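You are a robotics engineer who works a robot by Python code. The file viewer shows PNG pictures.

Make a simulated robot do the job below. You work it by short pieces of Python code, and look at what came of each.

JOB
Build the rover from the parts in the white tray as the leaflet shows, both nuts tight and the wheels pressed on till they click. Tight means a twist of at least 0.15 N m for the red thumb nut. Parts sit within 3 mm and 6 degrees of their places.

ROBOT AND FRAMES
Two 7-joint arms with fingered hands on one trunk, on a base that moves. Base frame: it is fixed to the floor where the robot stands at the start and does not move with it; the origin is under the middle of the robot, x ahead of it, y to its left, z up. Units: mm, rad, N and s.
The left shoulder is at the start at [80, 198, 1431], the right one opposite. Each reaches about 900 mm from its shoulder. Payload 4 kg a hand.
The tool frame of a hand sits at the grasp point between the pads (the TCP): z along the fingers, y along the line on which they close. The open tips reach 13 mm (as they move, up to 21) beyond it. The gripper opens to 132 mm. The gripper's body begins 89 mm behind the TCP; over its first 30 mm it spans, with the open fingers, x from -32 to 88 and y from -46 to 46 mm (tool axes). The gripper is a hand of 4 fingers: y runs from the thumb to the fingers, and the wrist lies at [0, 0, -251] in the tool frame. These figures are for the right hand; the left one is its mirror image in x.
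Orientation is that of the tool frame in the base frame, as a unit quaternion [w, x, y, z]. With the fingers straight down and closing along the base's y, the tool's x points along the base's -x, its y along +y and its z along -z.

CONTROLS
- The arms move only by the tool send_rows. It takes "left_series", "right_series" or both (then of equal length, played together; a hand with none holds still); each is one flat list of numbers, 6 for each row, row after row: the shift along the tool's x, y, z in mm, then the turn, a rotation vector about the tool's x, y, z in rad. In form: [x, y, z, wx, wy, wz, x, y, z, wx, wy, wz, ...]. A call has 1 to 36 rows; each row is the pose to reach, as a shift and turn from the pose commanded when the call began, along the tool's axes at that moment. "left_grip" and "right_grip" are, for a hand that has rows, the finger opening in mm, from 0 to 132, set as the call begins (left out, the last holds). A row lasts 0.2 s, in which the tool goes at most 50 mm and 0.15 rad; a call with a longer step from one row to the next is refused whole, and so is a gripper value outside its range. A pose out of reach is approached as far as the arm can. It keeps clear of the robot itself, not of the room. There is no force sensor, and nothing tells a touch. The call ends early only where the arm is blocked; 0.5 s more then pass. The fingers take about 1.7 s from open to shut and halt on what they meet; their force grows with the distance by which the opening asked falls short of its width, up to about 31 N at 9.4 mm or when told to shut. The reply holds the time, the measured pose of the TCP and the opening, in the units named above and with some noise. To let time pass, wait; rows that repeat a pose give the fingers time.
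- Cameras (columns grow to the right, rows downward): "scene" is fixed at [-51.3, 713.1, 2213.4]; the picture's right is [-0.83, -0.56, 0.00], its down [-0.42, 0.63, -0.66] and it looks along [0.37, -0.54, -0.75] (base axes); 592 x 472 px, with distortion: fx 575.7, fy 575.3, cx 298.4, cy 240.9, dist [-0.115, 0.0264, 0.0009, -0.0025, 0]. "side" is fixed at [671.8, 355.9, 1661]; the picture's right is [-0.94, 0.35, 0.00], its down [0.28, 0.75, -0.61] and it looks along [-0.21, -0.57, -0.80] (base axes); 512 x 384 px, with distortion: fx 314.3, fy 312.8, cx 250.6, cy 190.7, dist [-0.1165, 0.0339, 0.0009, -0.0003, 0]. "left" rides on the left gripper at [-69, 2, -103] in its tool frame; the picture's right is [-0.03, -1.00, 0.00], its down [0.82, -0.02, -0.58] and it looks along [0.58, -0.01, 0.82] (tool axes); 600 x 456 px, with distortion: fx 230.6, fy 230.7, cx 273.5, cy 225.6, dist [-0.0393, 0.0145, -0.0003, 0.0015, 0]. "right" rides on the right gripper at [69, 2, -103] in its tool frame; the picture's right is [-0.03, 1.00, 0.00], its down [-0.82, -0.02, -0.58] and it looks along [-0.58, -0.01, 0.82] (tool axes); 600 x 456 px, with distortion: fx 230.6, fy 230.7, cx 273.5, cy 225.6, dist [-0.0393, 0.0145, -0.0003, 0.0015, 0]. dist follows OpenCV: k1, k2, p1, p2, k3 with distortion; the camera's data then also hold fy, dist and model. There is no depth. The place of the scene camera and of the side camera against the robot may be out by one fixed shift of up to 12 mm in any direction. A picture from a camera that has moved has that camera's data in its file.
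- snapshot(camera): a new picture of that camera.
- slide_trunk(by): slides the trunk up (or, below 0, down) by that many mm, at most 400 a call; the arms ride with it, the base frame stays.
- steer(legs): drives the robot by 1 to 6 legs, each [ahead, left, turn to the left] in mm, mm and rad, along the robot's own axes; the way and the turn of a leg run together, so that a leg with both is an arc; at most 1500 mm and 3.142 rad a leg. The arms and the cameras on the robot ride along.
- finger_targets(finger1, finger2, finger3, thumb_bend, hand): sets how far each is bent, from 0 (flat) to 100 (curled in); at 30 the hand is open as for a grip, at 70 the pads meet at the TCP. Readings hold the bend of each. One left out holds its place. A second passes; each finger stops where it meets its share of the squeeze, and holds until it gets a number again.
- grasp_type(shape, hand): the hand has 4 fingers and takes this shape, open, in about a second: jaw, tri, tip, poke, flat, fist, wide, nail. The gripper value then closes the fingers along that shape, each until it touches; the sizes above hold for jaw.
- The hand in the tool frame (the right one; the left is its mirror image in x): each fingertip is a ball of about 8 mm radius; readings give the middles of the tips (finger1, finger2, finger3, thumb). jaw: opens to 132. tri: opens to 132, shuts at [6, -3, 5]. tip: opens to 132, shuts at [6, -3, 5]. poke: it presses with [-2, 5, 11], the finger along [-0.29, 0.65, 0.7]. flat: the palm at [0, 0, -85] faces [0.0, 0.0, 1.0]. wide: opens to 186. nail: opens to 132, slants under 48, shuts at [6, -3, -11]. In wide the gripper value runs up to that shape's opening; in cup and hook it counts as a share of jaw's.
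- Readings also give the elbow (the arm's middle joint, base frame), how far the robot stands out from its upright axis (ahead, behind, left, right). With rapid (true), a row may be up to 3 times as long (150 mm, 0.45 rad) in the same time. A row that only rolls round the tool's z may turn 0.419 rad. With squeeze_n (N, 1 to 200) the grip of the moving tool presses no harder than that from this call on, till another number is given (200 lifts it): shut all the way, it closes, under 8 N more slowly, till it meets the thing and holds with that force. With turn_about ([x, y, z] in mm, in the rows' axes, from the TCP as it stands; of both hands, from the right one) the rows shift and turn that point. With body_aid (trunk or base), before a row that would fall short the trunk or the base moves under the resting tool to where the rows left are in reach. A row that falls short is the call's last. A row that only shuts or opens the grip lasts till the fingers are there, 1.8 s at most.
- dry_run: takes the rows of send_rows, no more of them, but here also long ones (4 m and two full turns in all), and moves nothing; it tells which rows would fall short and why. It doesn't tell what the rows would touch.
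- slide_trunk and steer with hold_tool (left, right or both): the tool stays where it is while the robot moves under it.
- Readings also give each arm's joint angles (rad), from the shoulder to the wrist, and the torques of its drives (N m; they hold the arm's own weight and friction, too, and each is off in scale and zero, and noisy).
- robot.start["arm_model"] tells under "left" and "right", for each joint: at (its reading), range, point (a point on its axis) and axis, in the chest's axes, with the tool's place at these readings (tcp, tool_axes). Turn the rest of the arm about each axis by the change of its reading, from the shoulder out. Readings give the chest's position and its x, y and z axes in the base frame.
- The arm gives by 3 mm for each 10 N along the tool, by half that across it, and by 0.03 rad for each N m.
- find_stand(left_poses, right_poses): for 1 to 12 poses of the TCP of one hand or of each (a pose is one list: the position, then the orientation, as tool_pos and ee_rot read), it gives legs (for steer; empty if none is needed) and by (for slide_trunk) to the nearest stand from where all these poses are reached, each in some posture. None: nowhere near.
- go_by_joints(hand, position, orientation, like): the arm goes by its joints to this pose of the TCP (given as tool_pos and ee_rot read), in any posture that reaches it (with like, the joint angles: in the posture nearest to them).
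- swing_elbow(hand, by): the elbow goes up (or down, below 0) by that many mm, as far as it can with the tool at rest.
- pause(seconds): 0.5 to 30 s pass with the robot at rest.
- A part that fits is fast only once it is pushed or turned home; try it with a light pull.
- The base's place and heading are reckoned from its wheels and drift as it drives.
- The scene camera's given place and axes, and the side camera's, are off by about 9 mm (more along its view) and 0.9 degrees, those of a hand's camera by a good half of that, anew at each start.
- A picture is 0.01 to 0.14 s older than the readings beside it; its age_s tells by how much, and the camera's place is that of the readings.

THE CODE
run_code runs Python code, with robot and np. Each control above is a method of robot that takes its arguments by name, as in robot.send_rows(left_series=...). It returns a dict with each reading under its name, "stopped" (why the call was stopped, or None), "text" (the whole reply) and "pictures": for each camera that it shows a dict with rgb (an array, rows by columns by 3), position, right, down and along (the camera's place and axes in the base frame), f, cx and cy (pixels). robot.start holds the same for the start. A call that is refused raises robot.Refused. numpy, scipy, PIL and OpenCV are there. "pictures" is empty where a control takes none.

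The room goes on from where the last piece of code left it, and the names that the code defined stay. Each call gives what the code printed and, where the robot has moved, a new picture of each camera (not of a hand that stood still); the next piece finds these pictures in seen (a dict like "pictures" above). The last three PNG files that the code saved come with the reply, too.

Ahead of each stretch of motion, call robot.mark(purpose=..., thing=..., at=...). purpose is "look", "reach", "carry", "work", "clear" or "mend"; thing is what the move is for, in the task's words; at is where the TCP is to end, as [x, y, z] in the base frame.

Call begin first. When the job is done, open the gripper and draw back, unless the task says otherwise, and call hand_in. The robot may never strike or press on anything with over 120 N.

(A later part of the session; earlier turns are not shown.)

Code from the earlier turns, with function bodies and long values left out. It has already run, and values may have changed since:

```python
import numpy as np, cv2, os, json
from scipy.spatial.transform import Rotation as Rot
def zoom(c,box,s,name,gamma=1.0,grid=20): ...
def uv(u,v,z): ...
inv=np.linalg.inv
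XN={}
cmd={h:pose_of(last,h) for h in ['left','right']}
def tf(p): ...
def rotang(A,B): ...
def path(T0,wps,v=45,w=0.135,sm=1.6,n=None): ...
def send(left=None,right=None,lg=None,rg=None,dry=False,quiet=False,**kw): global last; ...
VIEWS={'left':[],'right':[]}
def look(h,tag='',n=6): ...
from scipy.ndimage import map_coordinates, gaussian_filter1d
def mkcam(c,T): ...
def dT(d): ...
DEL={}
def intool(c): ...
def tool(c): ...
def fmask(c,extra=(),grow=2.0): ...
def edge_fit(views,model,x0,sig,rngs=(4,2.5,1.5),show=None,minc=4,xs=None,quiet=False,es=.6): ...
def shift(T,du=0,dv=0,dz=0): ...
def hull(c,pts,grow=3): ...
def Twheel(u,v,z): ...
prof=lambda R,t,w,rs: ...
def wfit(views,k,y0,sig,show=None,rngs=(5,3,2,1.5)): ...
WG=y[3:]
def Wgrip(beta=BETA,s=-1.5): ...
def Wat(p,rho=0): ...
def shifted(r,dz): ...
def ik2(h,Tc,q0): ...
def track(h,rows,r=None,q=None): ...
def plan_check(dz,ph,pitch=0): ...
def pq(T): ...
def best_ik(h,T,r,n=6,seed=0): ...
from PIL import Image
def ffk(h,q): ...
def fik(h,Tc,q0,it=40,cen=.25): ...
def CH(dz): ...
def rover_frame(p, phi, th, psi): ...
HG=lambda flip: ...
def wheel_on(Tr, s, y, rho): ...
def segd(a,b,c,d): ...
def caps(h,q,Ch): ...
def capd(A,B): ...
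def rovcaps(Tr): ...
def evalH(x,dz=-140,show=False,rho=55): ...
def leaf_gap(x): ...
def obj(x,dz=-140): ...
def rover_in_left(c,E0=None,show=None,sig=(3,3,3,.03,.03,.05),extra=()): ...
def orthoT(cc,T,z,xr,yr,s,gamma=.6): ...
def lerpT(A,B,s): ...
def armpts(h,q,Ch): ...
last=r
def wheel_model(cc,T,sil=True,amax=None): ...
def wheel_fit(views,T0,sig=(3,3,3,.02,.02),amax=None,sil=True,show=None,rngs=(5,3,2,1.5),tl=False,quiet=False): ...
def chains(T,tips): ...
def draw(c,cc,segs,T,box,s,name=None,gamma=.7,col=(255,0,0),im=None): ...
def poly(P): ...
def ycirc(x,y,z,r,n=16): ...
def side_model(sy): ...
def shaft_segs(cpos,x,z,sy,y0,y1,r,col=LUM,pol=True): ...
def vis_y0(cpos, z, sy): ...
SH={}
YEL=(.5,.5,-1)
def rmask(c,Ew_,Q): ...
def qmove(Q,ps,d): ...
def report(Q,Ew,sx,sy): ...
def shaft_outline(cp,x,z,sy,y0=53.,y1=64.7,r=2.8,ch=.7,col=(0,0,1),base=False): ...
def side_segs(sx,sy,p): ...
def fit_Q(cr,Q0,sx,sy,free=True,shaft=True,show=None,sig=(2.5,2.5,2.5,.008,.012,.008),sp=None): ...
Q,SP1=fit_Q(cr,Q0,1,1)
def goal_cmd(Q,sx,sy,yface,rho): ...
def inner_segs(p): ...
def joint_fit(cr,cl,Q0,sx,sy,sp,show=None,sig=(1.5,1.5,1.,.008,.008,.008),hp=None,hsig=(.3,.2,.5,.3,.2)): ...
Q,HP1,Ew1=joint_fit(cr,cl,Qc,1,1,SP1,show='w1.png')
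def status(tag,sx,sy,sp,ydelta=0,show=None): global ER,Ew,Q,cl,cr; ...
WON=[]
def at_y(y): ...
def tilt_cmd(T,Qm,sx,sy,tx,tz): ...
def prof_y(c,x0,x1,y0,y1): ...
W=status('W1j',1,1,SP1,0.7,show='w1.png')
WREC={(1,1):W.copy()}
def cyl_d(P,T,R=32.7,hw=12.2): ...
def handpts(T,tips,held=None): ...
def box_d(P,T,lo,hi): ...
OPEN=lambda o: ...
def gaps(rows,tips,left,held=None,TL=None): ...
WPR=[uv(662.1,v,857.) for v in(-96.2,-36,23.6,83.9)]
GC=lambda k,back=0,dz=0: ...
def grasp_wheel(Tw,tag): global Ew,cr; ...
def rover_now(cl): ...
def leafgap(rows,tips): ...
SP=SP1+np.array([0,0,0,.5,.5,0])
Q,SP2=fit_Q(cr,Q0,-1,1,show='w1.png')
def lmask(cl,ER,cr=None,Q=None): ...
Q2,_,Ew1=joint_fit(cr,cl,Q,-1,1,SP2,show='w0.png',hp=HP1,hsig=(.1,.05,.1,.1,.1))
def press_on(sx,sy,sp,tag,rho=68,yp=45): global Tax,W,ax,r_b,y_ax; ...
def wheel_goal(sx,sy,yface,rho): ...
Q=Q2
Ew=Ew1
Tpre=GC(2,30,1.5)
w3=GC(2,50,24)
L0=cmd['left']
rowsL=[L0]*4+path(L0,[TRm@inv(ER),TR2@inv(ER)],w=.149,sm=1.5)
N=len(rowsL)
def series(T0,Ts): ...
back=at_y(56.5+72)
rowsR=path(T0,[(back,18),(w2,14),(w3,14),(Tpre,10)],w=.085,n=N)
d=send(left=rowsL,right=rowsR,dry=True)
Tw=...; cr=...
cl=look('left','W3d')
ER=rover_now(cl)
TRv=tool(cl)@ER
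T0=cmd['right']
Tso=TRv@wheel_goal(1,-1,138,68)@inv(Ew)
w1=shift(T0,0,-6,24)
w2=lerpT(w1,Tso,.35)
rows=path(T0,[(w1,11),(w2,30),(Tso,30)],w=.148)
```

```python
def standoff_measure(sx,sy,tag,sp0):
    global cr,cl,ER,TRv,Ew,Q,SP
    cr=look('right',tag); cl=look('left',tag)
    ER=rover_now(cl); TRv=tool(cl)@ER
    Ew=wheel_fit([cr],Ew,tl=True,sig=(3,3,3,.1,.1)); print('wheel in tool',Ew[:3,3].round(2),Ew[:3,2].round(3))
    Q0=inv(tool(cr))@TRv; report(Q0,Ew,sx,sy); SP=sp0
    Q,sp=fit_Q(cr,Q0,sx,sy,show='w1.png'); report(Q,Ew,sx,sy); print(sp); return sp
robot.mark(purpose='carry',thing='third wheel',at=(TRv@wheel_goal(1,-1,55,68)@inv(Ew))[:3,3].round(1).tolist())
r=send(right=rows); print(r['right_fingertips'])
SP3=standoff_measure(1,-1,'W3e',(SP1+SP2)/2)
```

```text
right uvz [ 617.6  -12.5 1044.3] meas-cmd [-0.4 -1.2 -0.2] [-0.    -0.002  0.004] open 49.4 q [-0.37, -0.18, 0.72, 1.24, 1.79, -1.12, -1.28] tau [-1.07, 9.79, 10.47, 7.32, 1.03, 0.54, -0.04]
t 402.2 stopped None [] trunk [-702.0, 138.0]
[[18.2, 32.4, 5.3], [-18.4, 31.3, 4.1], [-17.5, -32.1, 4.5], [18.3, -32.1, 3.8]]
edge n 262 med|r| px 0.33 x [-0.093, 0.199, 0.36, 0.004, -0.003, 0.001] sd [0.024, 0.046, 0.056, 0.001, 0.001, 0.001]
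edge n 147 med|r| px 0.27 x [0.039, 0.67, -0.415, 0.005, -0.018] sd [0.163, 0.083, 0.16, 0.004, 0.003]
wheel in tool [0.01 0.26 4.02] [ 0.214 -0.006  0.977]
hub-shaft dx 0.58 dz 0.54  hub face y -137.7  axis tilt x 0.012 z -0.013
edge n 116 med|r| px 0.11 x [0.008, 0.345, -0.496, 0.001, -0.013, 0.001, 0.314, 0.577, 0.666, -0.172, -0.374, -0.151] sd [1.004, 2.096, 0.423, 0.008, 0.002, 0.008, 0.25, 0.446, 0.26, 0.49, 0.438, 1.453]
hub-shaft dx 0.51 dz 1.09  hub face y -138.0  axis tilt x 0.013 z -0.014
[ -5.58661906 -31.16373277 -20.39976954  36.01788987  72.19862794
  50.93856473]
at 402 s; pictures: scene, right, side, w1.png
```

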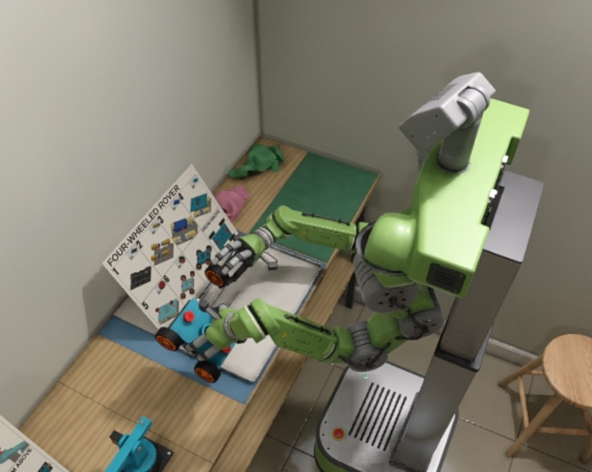

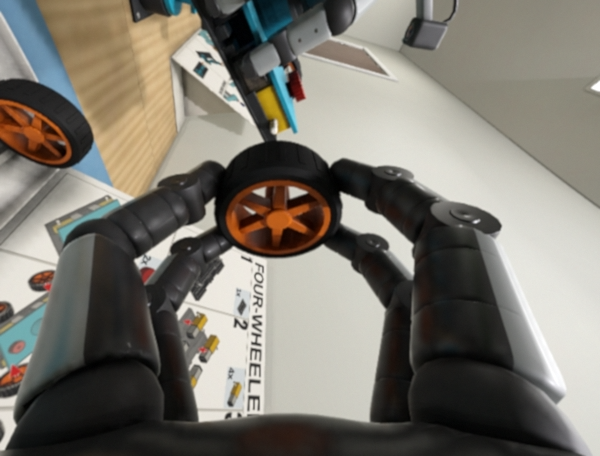

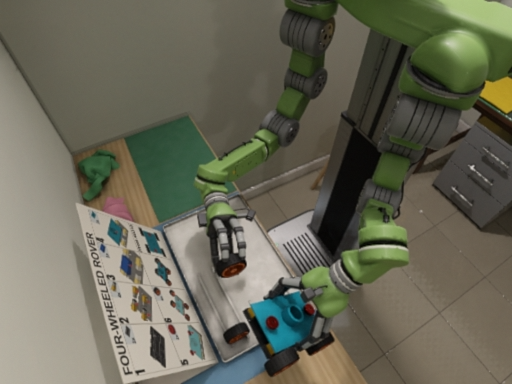

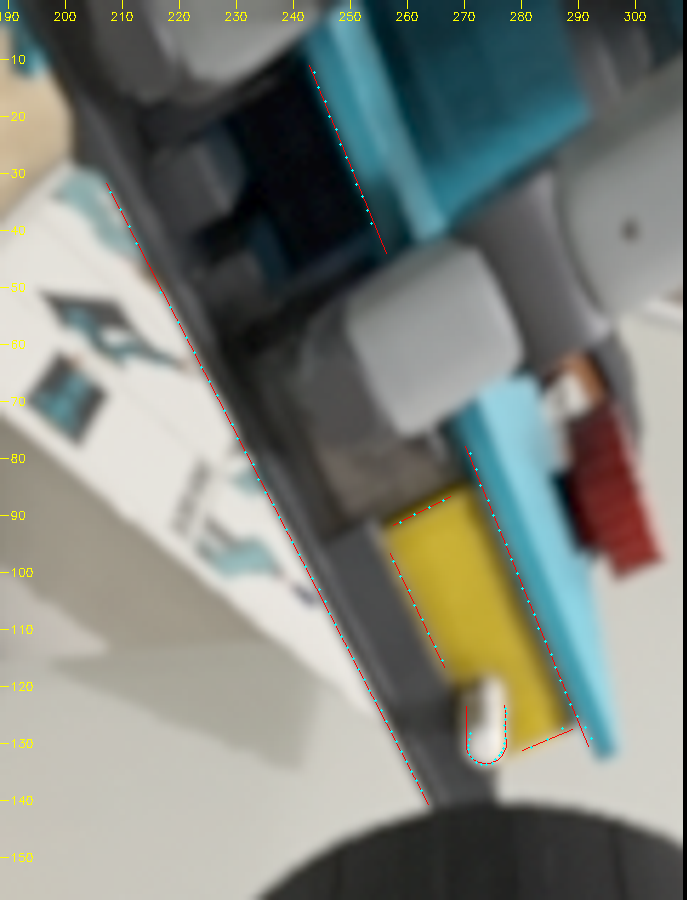

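```python
def near_measure(sx,sy,tag,sp,box):
    global cr,cl,ER,Ew,Q,Ew1
    Tn_=goal_cmd(Q,sx,sy,72.5,68); print(tf(Tn_[:3,3]-cmd['right'][:3,3]),np.degrees(rotang(Tn_,cmd['right'])))
    r=send(right=path(cmd['right'],[(Tn_,22)])); print(r['right_fingertips'])
    cr=look('right',tag); cl=look('left',tag); ER=rover_now(cl)
    Ew=wheel_fit([cr],Ew,tl=True,sig=(3,3,3,.1,.1)); print(Ew[:3,3].round(2),Ew[:3,2].round(3))
    Q=Ew@inv(wheel_goal(sx,sy,70.3,68))
    for k in range(2): Q,_,Ew1=joint_fit(cr,cl,Q,sx,sy,sp,show='w1.png' if k else None,hp=HP1,hsig=(.1,.05,.1,.1,.1),sig=(1.5,1.5,1.5,.008,.008,.008))
    report(Q,Ew1,sx,sy)
    ccl=mkcam(cl,inv(ER)@XN['left']@dT(DEL['left'])); x,z,_=SH[sx,sy]
    im=draw(cl,ccl,shaft_segs(ccl['position'],x,z,sy,58,64.7,2.8),np.eye(4),box,900/(box[3]-box[1]),'w2.png',gamma=.6)
near_measure(1,-1,'W3f',SP3,(385,50,475,135))
```

```text
[ 2.18649991 65.45443209 -1.62279733] 1.391631271629553
right uvz [ 619.8   52.5 1041.6] meas-cmd [-0.4 -1.6 -1.3] [-0.003  0.    -0.004] open 49.4 q [-0.51, -0.05, 0.66, 1.14, 1.74, -0.97, -1.37] tau [-0.52, 11.3, 11.14, 7.41, 0.77, 0.41, 0.02]
t 403.7 stopped None [] trunk [-702.0, 138.0]
[[18.2, 32.4, 5.3], [-18.4, 31.3, 4.1], [-17.5, -32.1, 4.5], [18.3, -32.1, 3.8]]
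edge n 248 med|r| px 0.23 x [0.097, -0.269, -0.289, -0.008, 0.006, -0.002] sd [0.021, 0.042, 0.058, 0.001, 0.001, 0.001]
edge n 140 med|r| px 0.25 x [-0.472, -0.01, 0.367, -0.002, -0.009] sd [0.168, 0.075, 0.165, 0.004, 0.003]
[-0.37  0.25  4.48] [ 0.205 -0.004  0.979]
edge n 171 med|r| px 0.13 x [-0.581, 0.291, 1.225, -0.007, 0.002, 0.017, -0.034, -0.061, -0.024, -0.0, 0.014, -0.003, -0.013] sd [0.095, 0.133, 0.112, 0.005, 0.003, 0.004, 0.084, 0.04, 0.084, 0.1, 0.065, 0.005, 0.005]
edge n 172 med|r| px 0.13 x [-0.108, 0.039, 0.027, -0.002, 0.001, 0.005, -0.022, -0.053, -0.031, -0.0, 0.006, -0.0, -0.009] sd [0.101, 0.136, 0.113, 0.005, 0.002, 0.004, 0.085, 0.04, 0.084, 0.1, 0.065, 0.005, 0.005]
hub-shaft dx 0.57 dz -1.78  hub face y -70.6  axis tilt x 0.031 z 0.006
at 404 s; pictures: scene, right, side, w1.png, w2.png
```

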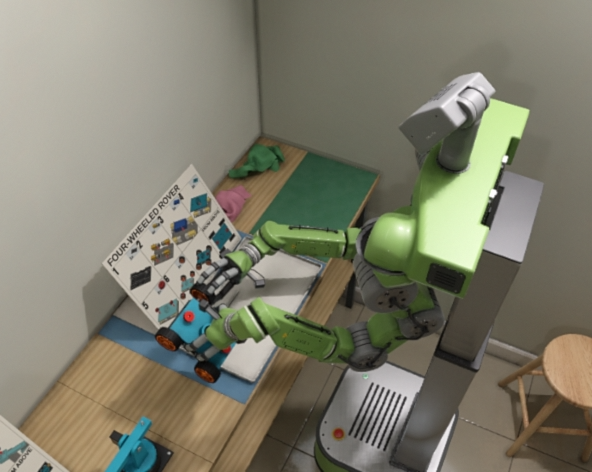

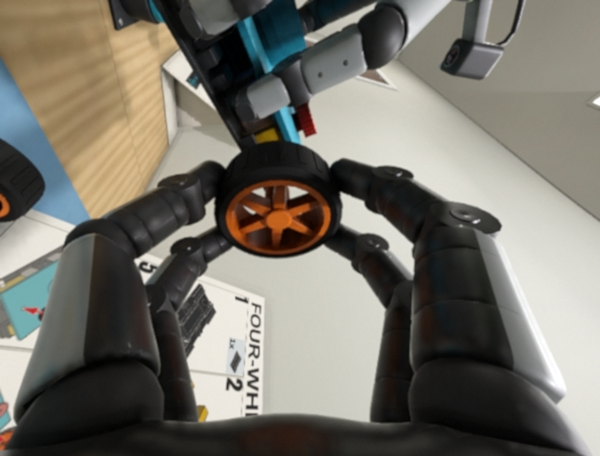

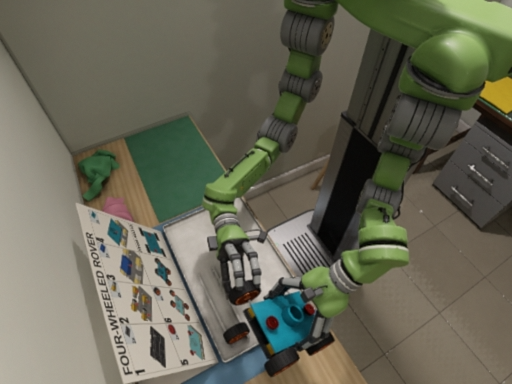

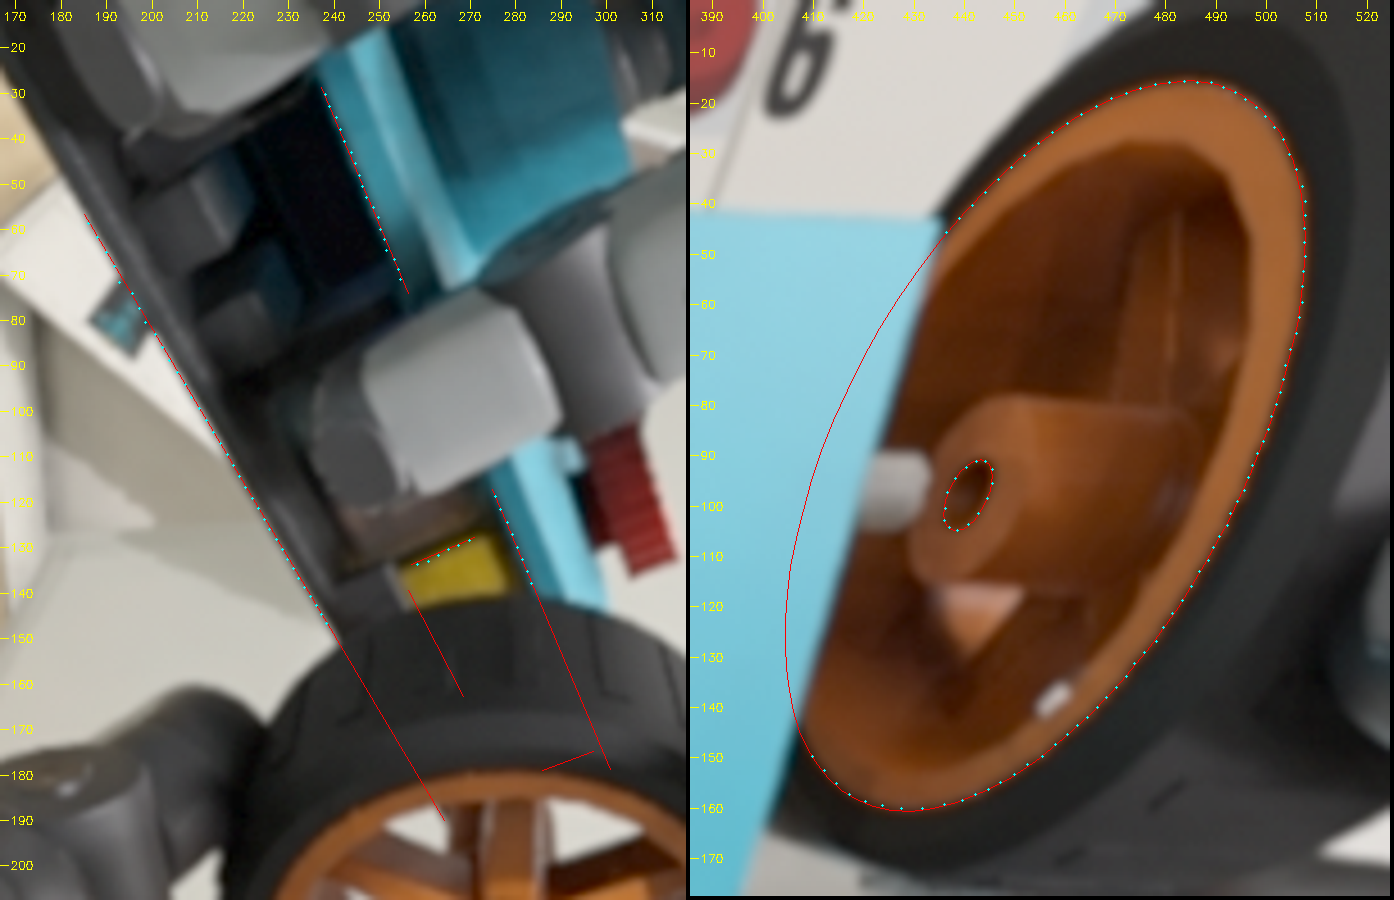

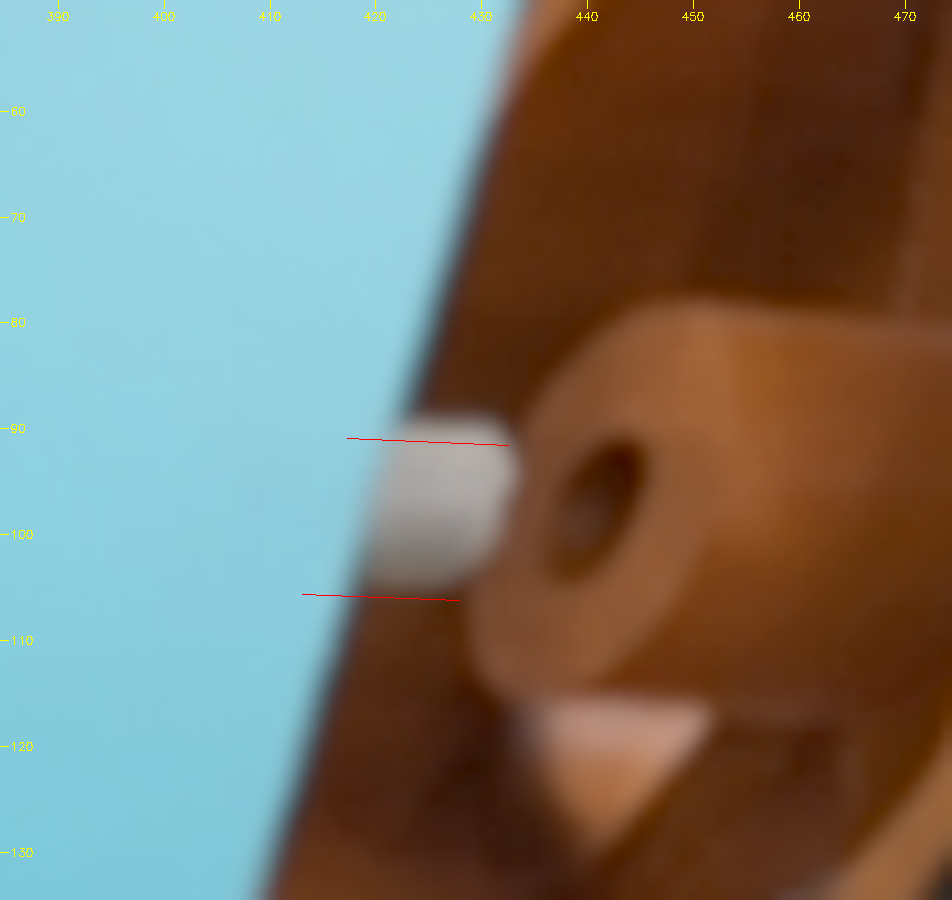

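```python
ccl=mkcam(cl,inv(ER)@XN['left']@dT(DEL['left']))
xs_=edge_fit([(ccl,fmask(cl))],lambda y,j:(sum([shaft_segs(ccl['position'],y[0],SH[1,-1][1],-1,a,a+.8,y[1],(0,0,1)) for a in (60.6,61.4,62.2)],[]),np.eye(4)),[62.5,3.],(1.5,.3),rngs=(3,2,1.5),minc=2)
dx=xs_[0]-SH[1,-1][0]; SH[1,-1][0]=xs_[0]; SP3[3:5]+=dx
Q,_,Ew1=joint_fit(cr,cl,Q,1,-1,SP3,hp=HP1,hsig=(.1,.05,.1,.1,.1),sig=(1.5,1.5,1.5,.008,.008,.008)); report(Q,Ew1,1,-1); report(Q,Ew,1,-1)
ok=press_on(1,-1,SP3,'third wheel')
```

```text
edge n 6 med|r| px 0.01 x [62.564, 2.865] sd [0.093, 0.089]
edge n 174 med|r| px 0.12 x [-0.17, 0.15, 0.081, -0.003, 0.0, 0.006, -0.009, -0.045, -0.006, 0.0, 0.008, 0.005, -0.004] sd [0.092, 0.129, 0.107, 0.005, 0.002, 0.004, 0.084, 0.04, 0.083, 0.1, 0.064, 0.005, 0.005]
hub-shaft dx 0.05 dz -1.93  hub face y -70.8  axis tilt x 0.030 z 0.006
hub-shaft dx 0.03 dz -1.86  hub face y -70.8  axis tilt x 0.028 z 0.012
F(u,v,z) [-1.3 -2.4  1.2] F tool [ 0.4  1.5 -2.6] M tool [ 0.36 -0.42  0.01] dtau [-0.9, -0.01, -0.17, -0.69, 0.0, -0.28, -0.01]
F(u,v,z) [0.5 0.8 0.4] F tool [-0.6  0.8 -0. ] M tool [ 0.05  0.48 -0.13] dtau [-0.24, -0.03, 0.18, 0.31, 0.28, 0.26, -0.13]
edge n 254 med|r| px 0.23 x [-0.028, 0.287, 0.619, 0.002, -0.006, 0.007] sd [0.026, 0.045, 0.049, 0.001, 0.001, 0.001]
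edge n 129 med|r| px 0.13 x [1.253, 0.597, -1.295, 0.008, -0.001, -0.014, 0.008, -0.045, -0.013, 0.0, 0.009, 0.005, -0.004] sd [0.118, 0.182, 0.175, 0.008, 0.003, 0.006, 0.099, 0.047, 0.099, 0.1, 0.1, 0.007, 0.006]
wheel in hand [-0.65  0.31  4.76] [ 0.198 -0.003  0.98 ] rover in hand [ -1.19  -0.08 -11.45] [0.026 0.084 0.002]
hub-shaft dx -1.20 dz -0.64  hub face y -60.1  axis tilt x 0.015 z -0.002
F(u,v,z) [ -3.6 -13.2   2.1] F tool [  0.2   2.6 -13.6] M tool [ 0.85 -0.97 -0.05] dtau [-5.03, 1.79, -0.28, -0.93, 0.18, -0.73, 0.05]
F(u,v,z) [-2.8  9.2  0.6] F tool [ 1.7  9.1 -2.7] M tool [-0.05  0.12 -0.39] dtau [-4.18, -1.1, -0.26, -0.14, 2.37, 0.86, -0.39]
edge n 262 med|r| px 0.2 x [-0.037, 2.01, 0.018, 0.007, -0.004, 0.005] sd [0.023, 0.045, 0.046, 0.001, 0.001, 0.001]
edge n 123 med|r| px 0.17 x [-0.229, -1.393, -0.218, 0.01, -0.005, -0.012, 0.012, -0.027, 0.0, -0.0, -0.0, -0.001, -0.006] sd [0.115, 0.169, 0.204, 0.008, 0.003, 0.006, 0.1, 0.049, 0.1, 0.1, 0.1, 0.007, 0.007]
wheel in hand [-0.61  0.32  4.21] [ 0.216 -0.008  0.976] rover in hand [ -1.15   1.93 -11.52] [0.033 0.08  0.006]
hub-shaft dx -0.99 dz -0.42  hub face y -54.2  axis tilt x 0.008 z -0.008
F(u,v,z) [-1.3  2.7  1.6] F tool [1.4 1.9 2.4] M tool [ 0.68 -0.34  0.09] dtau [1.31, -0.38, -0.79, -0.21, 0.11, 0.0, -0.09]
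F(u,v,z) [-1.3 -6.   0.9] F tool [ 0.3 -6.1 -1.2] M tool [-0.19  0.14  0.14] dtau [2.11, 0.79, 0.34, -0.42, -1.12, -0.06, 0.14]
edge n 269 med|r| px 0.29 x [-0.078, -1.17, 0.423, -0.009, 0.009, -0.01] sd [0.025, 0.043, 0.047, 0.001, 0.001, 0.001]
edge n 120 med|r| px 0.13 x [0.035, 0.418, 0.171, -0.012, 0.004, 0.001, 0.003, -0.025, 0.0, -0.0, -0.0, -0.003, -0.005] sd [0.115, 0.175, 0.197, 0.008, 0.003, 0.006, 0.099, 0.048, 0.1, 0.1, 0.1, 0.007, 0.007]
wheel in hand [-0.66  0.27  4.98] [ 0.193 -0.002  0.981] rover in hand [ -1.11   0.74 -11.91] [ 0.024  0.089 -0.003]
hub-shaft dx -1.03 dz -0.51  hub face y -55.0  axis tilt x 0.008 z 0.007
408.4 [[18.2, 32.4, 5.3], [-18.4, 31.3, 4.1], [-17.9, -31.9, 4.0], [18.3, -32.1, 3.8]] [[-17.6, 50.9, 5.1], [18.1, 49.5, 5.7], [18.0, -48.2, 5.2], [-17.9, -52.6, 5.5]]
at 408 s; pictures: scene, right, side, w1.png
```

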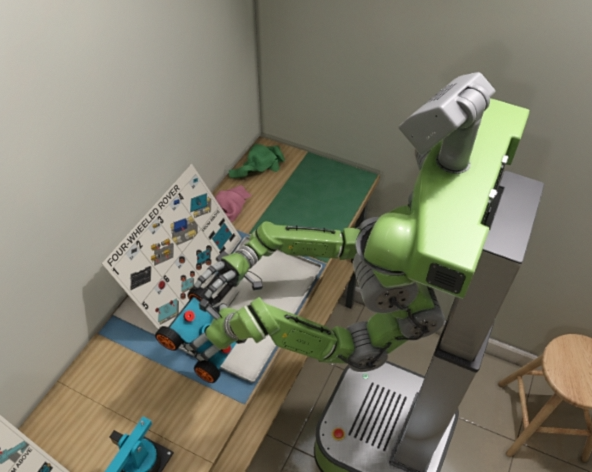

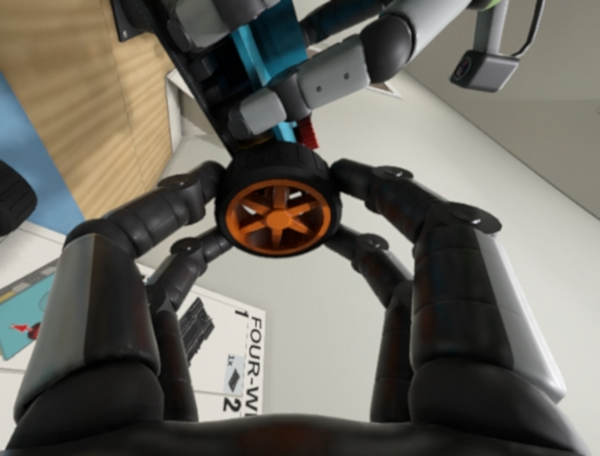

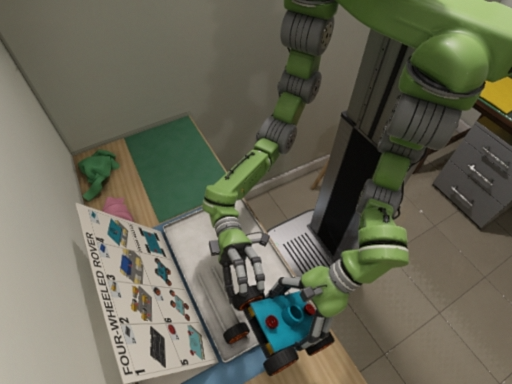

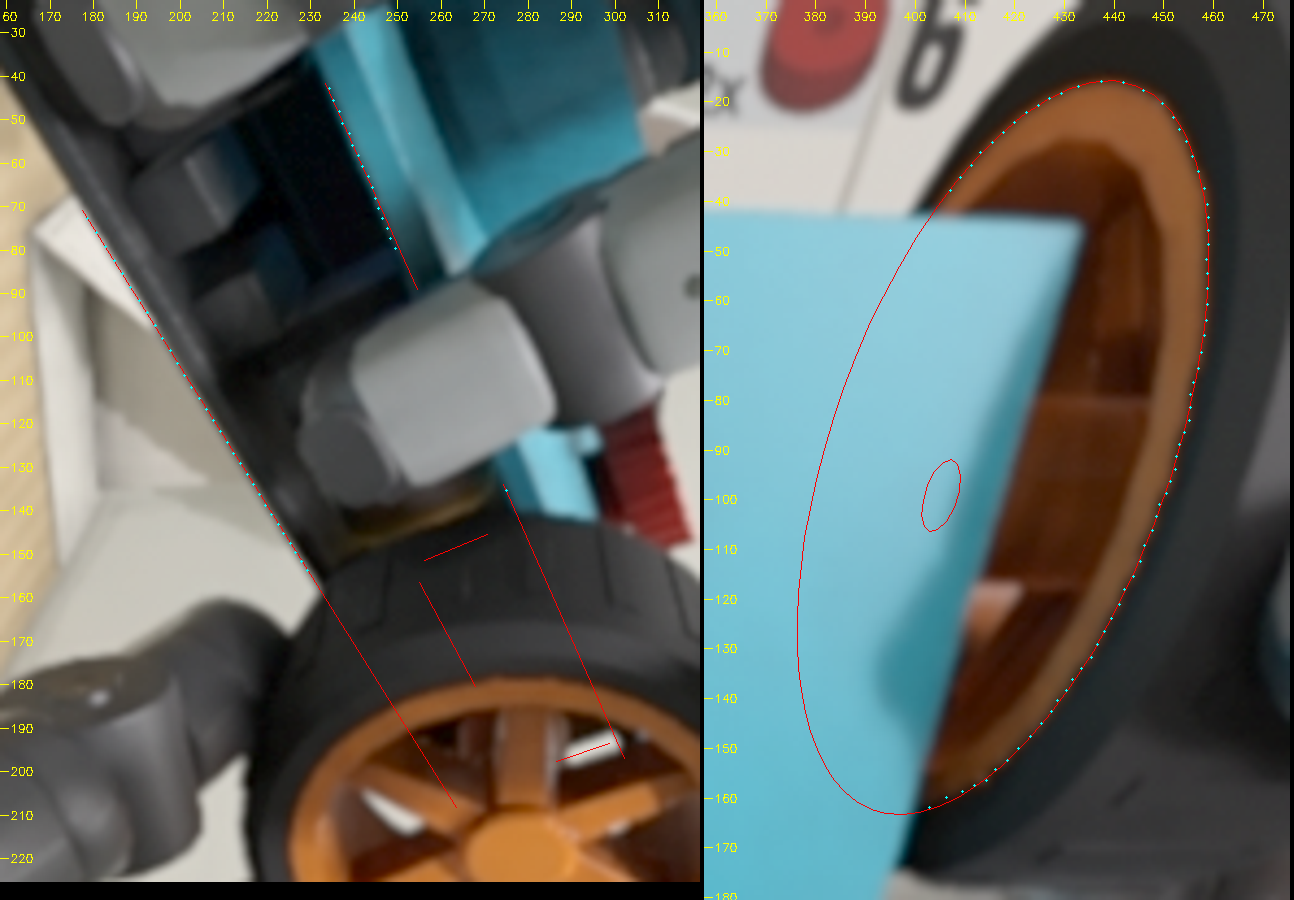

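```python
def find(h,tag): return [v for v in VIEWS[h] if v['tag']==tag][-1]
def deck_fit_local(c,E0_,W):
    ct=intool(c); an=np.radians(np.arange(0,360,10)); P=np.concatenate([np.c_[r_*np.cos(an),r_*np.sin(an),np.full(36,z)] for z,r_ in prof(*WG[:4])]); ex=[]
    for W_ in WON+[W]:
        X=E0_@W_; PP=P@X[:3,:3].T+X[:3,3]; PP=PP[(P@W_[:3,:3].T+W_[:3,3])[:,2]>-1]; ex.append(hull(ct,PP,2))
    return rover_in_left(c,rover_in_left(c,E0_,extra=ex),extra=ex,show='w0.png')
ims=[]
for tg in ('third wheelh','third wheelj'):
    c=find('left',tg); Ei=deck_fit_local(c,ER,W)
    im=orthoT(intool(c),Ei,0,(30,100),(-85,-35),9); ims.append(im)
    im2=orthoT(intool(c),Ei,9.5,(30,100),(-85,-35),9); ims.append(im2)
Image.fromarray(np.vstack([np.hstack([ims[0],ims[2]]),np.hstack([ims[1],np.dstack([ims[1][...,0],ims[3][...,0],ims[3][...,0]])])])).save('w1.png')
a,b=find('right','third wheelh'),find('right','third wheelj')
Image.fromarray(np.hstack([zoom(c,(190,60,330,200),5,None,gamma=.55,grid=10) for c in(a,b)])).save('w2.png')
```

```text
edge n 260 med|r| px 0.21 x [0.066, 1.179, -0.418, 0.009, -0.009, 0.01] sd [0.023, 0.045, 0.047, 0.001, 0.001, 0.001]
edge n 260 med|r| px 0.2 x [-0.002, -0.001, 0.005, 0.0, -0.0, -0.0] sd [0.023, 0.045, 0.046, 0.001, 0.001, 0.001]
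edge n 269 med|r| px 0.28 x [0.0, -0.004, 0.006, -0.0, 0.0, 0.0] sd [0.025, 0.043, 0.047, 0.001, 0.001, 0.001]
edge n 269 med|r| px 0.28 x [0.002, 0.002, 0.001, -0.0, -0.0, 0.0] sd [0.025, 0.043, 0.047, 0.001, 0.001, 0.001]
at 408 s; pictures: w0.png, w1.png, w2.png
```

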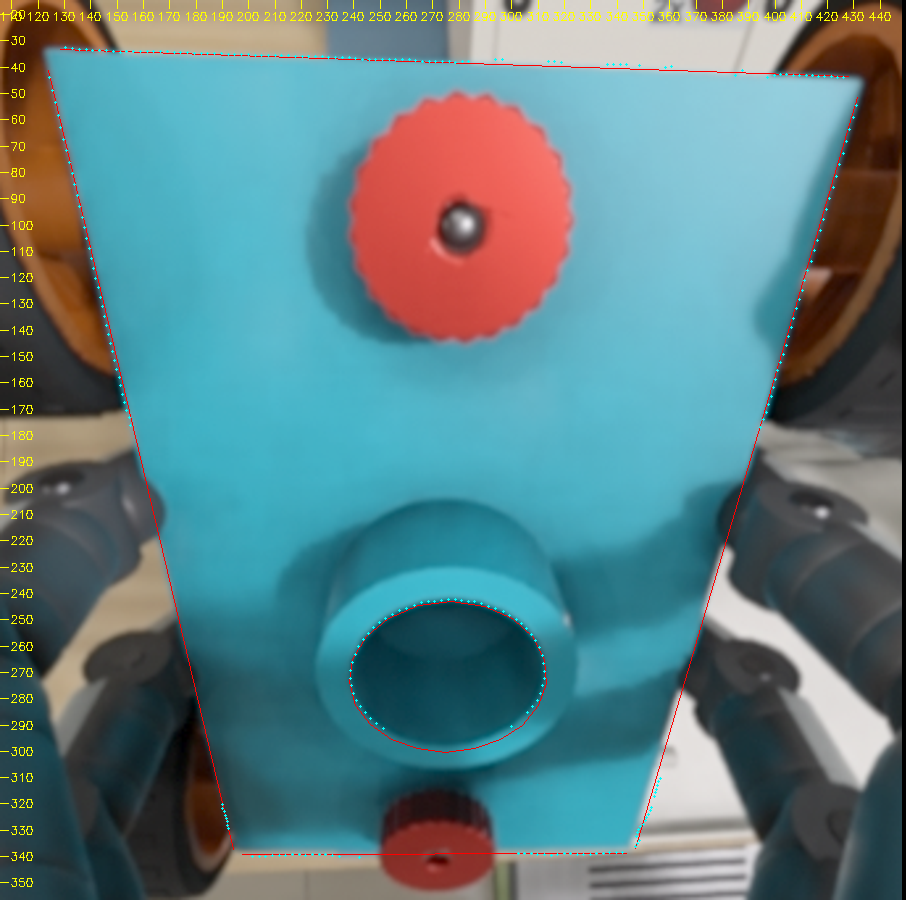

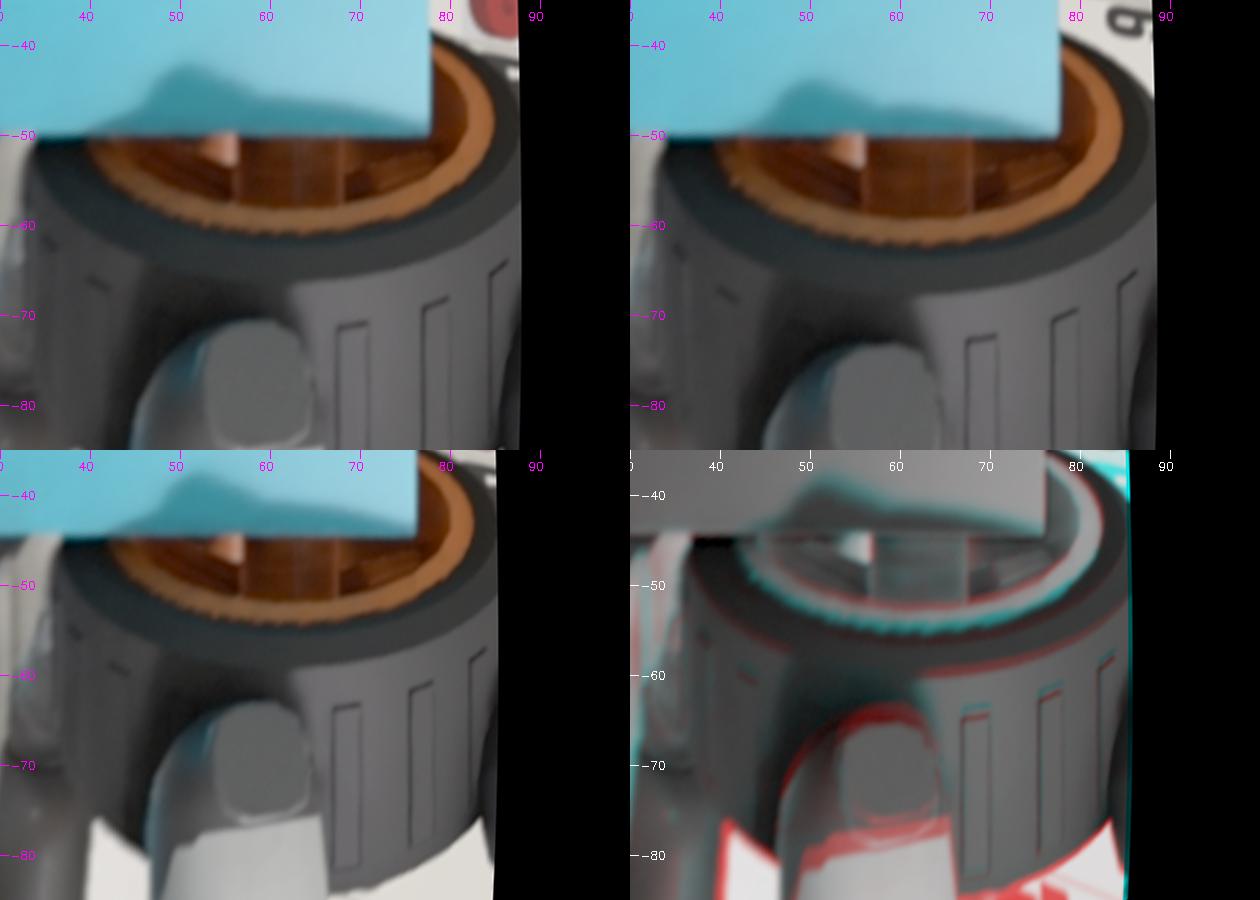

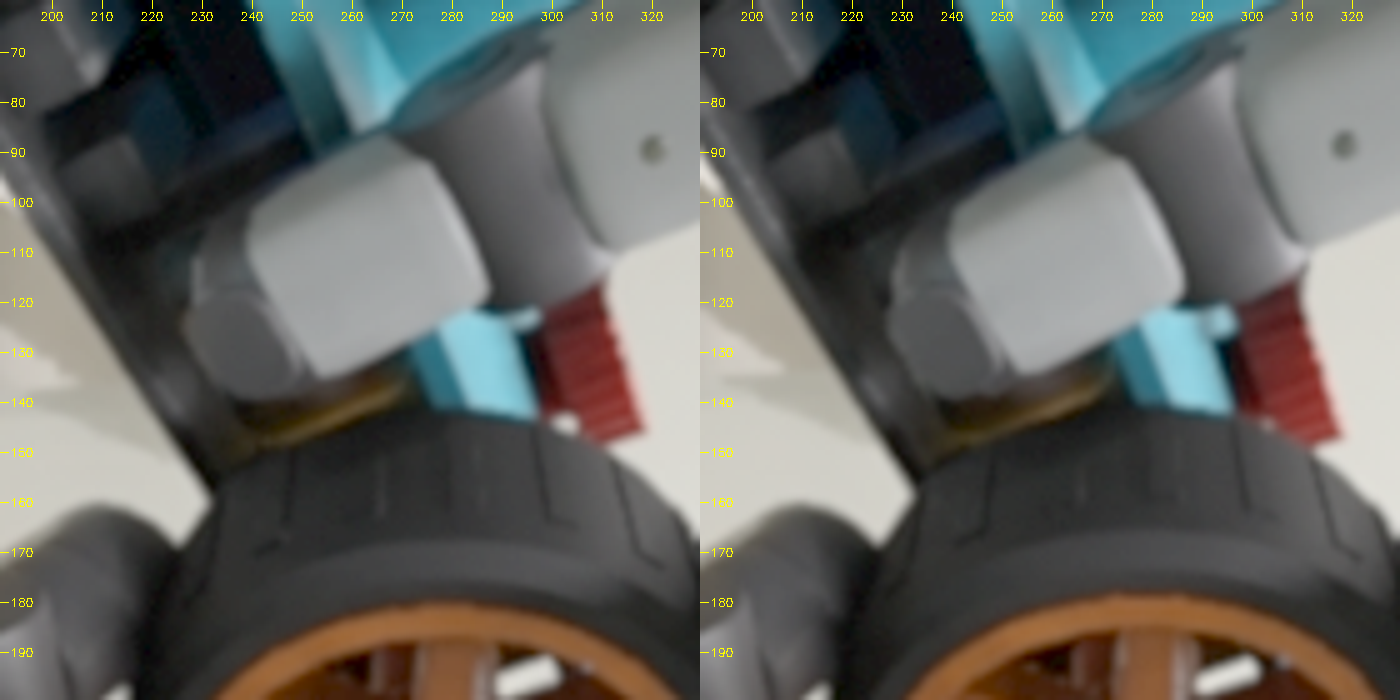

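```python
def colprof(c,x0,x1,y0,y1,w):
    img=c['rgb'].astype(np.float32); ys=np.arange(y0,y1,.1); out=[]
    for x in range(x0,x1):
        yy=(ys-(x-x0)*.36).astype(np.float32); out.append(cv2.remap(img,np.full_like(yy,x)[None],yy[None],cv2.INTER_CUBIC)[0]@np.array(w))
    return ys,np.mean(out,0)
import matplotlib; matplotlib.use('Agg'); import matplotlib.pyplot as plt
fig,axs=plt.subplots(1,2,figsize=(12,5))
for tg in ('third wheelg','third wheelh','third wheelj'):
    c=find('right',tg); ys,p=colprof(c,246,264,132,156,YEL); axs[0].plot(ys,p,label=tg); ys,p=colprof(c,246,264,132,156,(0,0,1)); axs[1].plot(ys,p,label=tg)
axs[0].legend(); axs[0].grid(); axs[1].grid(); plt.savefig('w1.png')
```

```text
Traceback (most recent call last):
  File "code227", line 6, in <module>
    import matplotlib; matplotlib.use('Agg'); import matplotlib.pyplot as plt
    ^^^^^^^^^^^^^^^^^
ModuleNotFoundError: No module named 'matplotlib'
at 408 s; pictures: none, as the robot has not moved
```

```python
for tg in ('third wheelg','third wheelh','third wheelj'):
    c=find('right',tg); ys,p=colprof(c,246,262,132,156,YEL); print(tg); print(' yel',p[::10].round(0).astype(int).tolist())
    ys,q=colprof(c,246,262,132,156,(0,0,1)); print(' blu',q[::10].round(0).astype(int).tolist())
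    g=gaussian_filter1d(p,6,order=1); print(' yellow rise',ys[np.argmax(g)].round(1),'fall',ys[np.argmin(g)].round(1))
    ys2=np.arange(136,148,.1); v=np.mean([cv2.remap(c['rgb'].astype(np.float32),np.full((1,len(ys2)),x,np.float32),ys2[None].astype(np.float32),cv2.INTER_CUBIC)[0][:,2] for x in(284,286,288)],0); print(' tyre top',ys2[np.argmin(gaussian_filter1d(v,5,order=1))].round(1))
Image.fromarray(np.hstack([zoom(find('right',tg),(225,115,285,165),7.5,None,gamma=.4,grid=10) for tg in('third wheelg','third wheelh','third wheelj')])).save('w2.png')
```

```text
third wheelg
 yel [0, 1, 3, 4, 5, 5, 6, 7, 10, 13, 15, 14, 10, 7, 4, 2, 1, 0, 0, 0, 0, 0, 0, 0]
 blu [59, 47, 33, 26, 24, 24, 24, 24, 25, 32, 45, 50, 35, 14, 3, 4, 5, 6, 7, 8, 9, 10, 10, 11]
 yellow rise 140.4 fall 144.3
 tyre top 140.9
third wheelh
 yel [-2, -2, -1, -1, -1, -1, 1, 3, 4, 6, 7, 8, 12, 17, 21, 21, 16, 9, 3, 1, 0, 0, 0, 0]
 blu [99, 94, 89, 83, 77, 66, 47, 27, 14, 10, 7, 5, 3, 3, 6, 10, 7, 3, 2, 4, 5, 6, 6, 6]
 yellow rise 144.6 fall 148.6
 tyre top 141.3
third wheelj
 yel [-2, -2, -2, -2, -1, 0, 1, 3, 4, 6, 6, 8, 12, 16, 18, 16, 10, 4, 1, 0, 0, 0, 0, 0]
 blu [100, 94, 88, 82, 74, 60, 40, 24, 16, 12, 9, 7, 5, 6, 10, 10, 6, 4, 5, 6, 7, 7, 7, 8]
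 yellow rise 144.1 fall 147.9
 tyre top 140.8
at 408 s; pictures: w2.png
```

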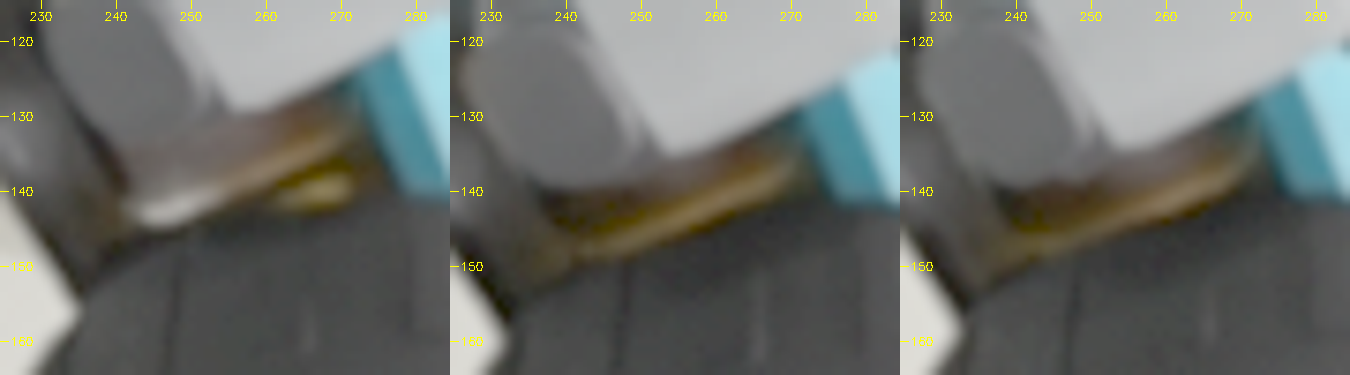

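```python
WON.append(W.copy()); WREC[1,-1]=W.copy()
T0=at_y(56.); back=at_y(56+48); Tpre=GC(3,30,1.5)
w2=lerpT(back,Tpre,.6); w2[:3,3]=uv(640,5,950); w3=GC(3,50,24)
rows=path(T0,[(back,18),(w2,30),(w3,30),(Tpre,14)],w=.148)
print(len(rows)); track('right',rows); gaps(rows,OPEN(68),[3]); print(leafgap(rows,OPEN(68)))
d=send(right=rows+[GC(3)],dry=True)
```

```text
19
right n 19 err 0.0  min [-0.51, -0.09, 0.04, 0.52, 1.69, -1.37, -1.33] max [-0.36, 0.66, 0.71, 1.19, 1.85, -0.99, 0.19]
gaps [tray wheels, mounted wheels, rover, left hand, lowest z]
[[103 108 114 113 102  91  82  75  70  67  64  59  52  46  40  33  24  14
   11]
 [  3   3  16  23  25  27  29  31  33  38  48  59  73  89  97 101 100  97
   96]
 [ 17  29  45  55  54  55  57  59  63  71  81  89  91  94  98 103 107 110
  111]
 [ 26  35  48  56  58  62  66  71  77  83  87  90  93  96 101 106 111 114
  116]
 [977 977 977 972 963 951 939 927 916 906 897 888 880 873 865 858 848 839
  836]]
[152, 152, 153, 151, 147, 144, 141, 138, 131, 117, 103, 87, 73, 59, 46, 35, 28, 24, 23]
every row is in reach
right fingertips at the last pose, as now bent (base frame): [[674.0, 183.0, 877.0], [676.0, 174.0, 842.0], [612.0, 165.0, 842.0], [611.0, 173.0, 878.0]]
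at 408 s; pictures: scene, side
```

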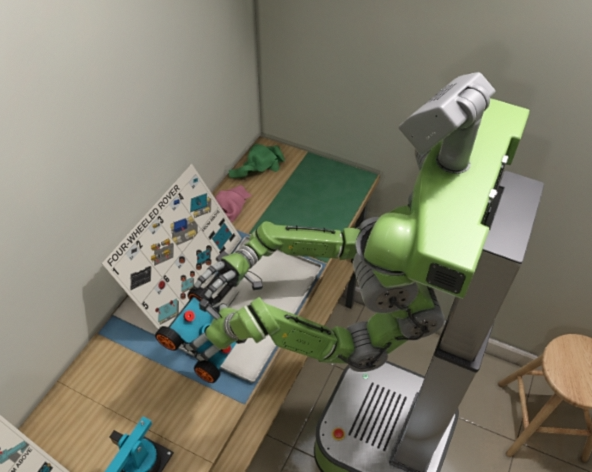

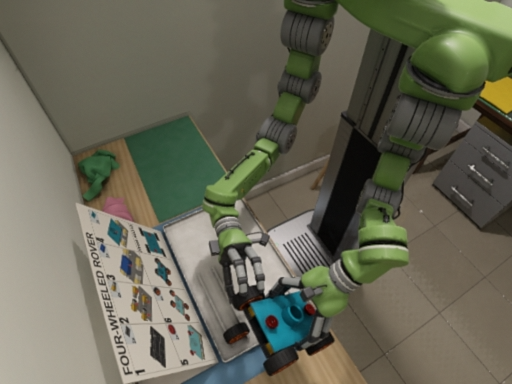

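```python
robot.mark(purpose='clear',thing='third wheel',at=back[:3,3].round(1).tolist())
r=send(right=[T0,T0,T0],rg=68,quiet=True); print(r['right_opening'],r['time'])
robot.mark(purpose='reach',thing='fourth wheel',at=GC(3)[:3,3].round(1).tolist())
r=send(right=rows); r_free=r; print(r['left_fingertips'])
cr=look('right','W4b'); cl=look('left','W4b')
Tw=wheel_fit([cr],Wat(WPR[3]),amax=None); print(tf(Tw[:3,3]))
print('wheel in tool',(inv(tool(cr))@Tw)[:3,3].round(1), r['chest position'])
ER=rover_now(cl); print(ER[:3,3].round(2),Rot.from_matrix(np.diag([-1,1,-1])@ER[:3,:3]).as_rotvec().round(3))
Image.fromarray(cl['rgb']).resize((1200,912),Image.LANCZOS).save('w1.png')
```

```text
68.3 409.5
right uvz [661.4  48.2 861.8] meas-cmd [-0.4 -1.6 -0.9] [ 0.002 -0.002  0.001] open 68.3 q [-0.4, 0.6, 0.26, 0.3, 1.88, -1.32, 0.01] tau [-0.99, 16.82, 10.86, 5.59, 0.83, 0.01, -0.03]
t 413.7 stopped None [] trunk [-702.0, 138.0]
[[-17.9, 51.2, 4.0], [18.1, 49.5, 5.7], [18.0, -48.2, 5.2], [-19.3, -51.7, 6.4]]
edge n 162 med|r| px 0.24 x [0.932, -1.039, -1.598, 0.002, 0.018] sd [0.138, 0.056, 0.176, 0.005, 0.004]
[661.06139202  82.30226648 857.93195511]
wheel in tool [ 4.5  0.1 33.6] [139.3, -182.0, 1294.4]
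edge n 279 med|r| px 0.31 x [0.226, 0.196, 0.125, -0.0, -0.0, 0.008] sd [0.025, 0.043, 0.048, 0.001, 0.001, 0.001]
[ -1.35   0.94 -12.02] [0.024 0.089 0.005]
at 414 s; pictures: scene, right, side, w1.png
```

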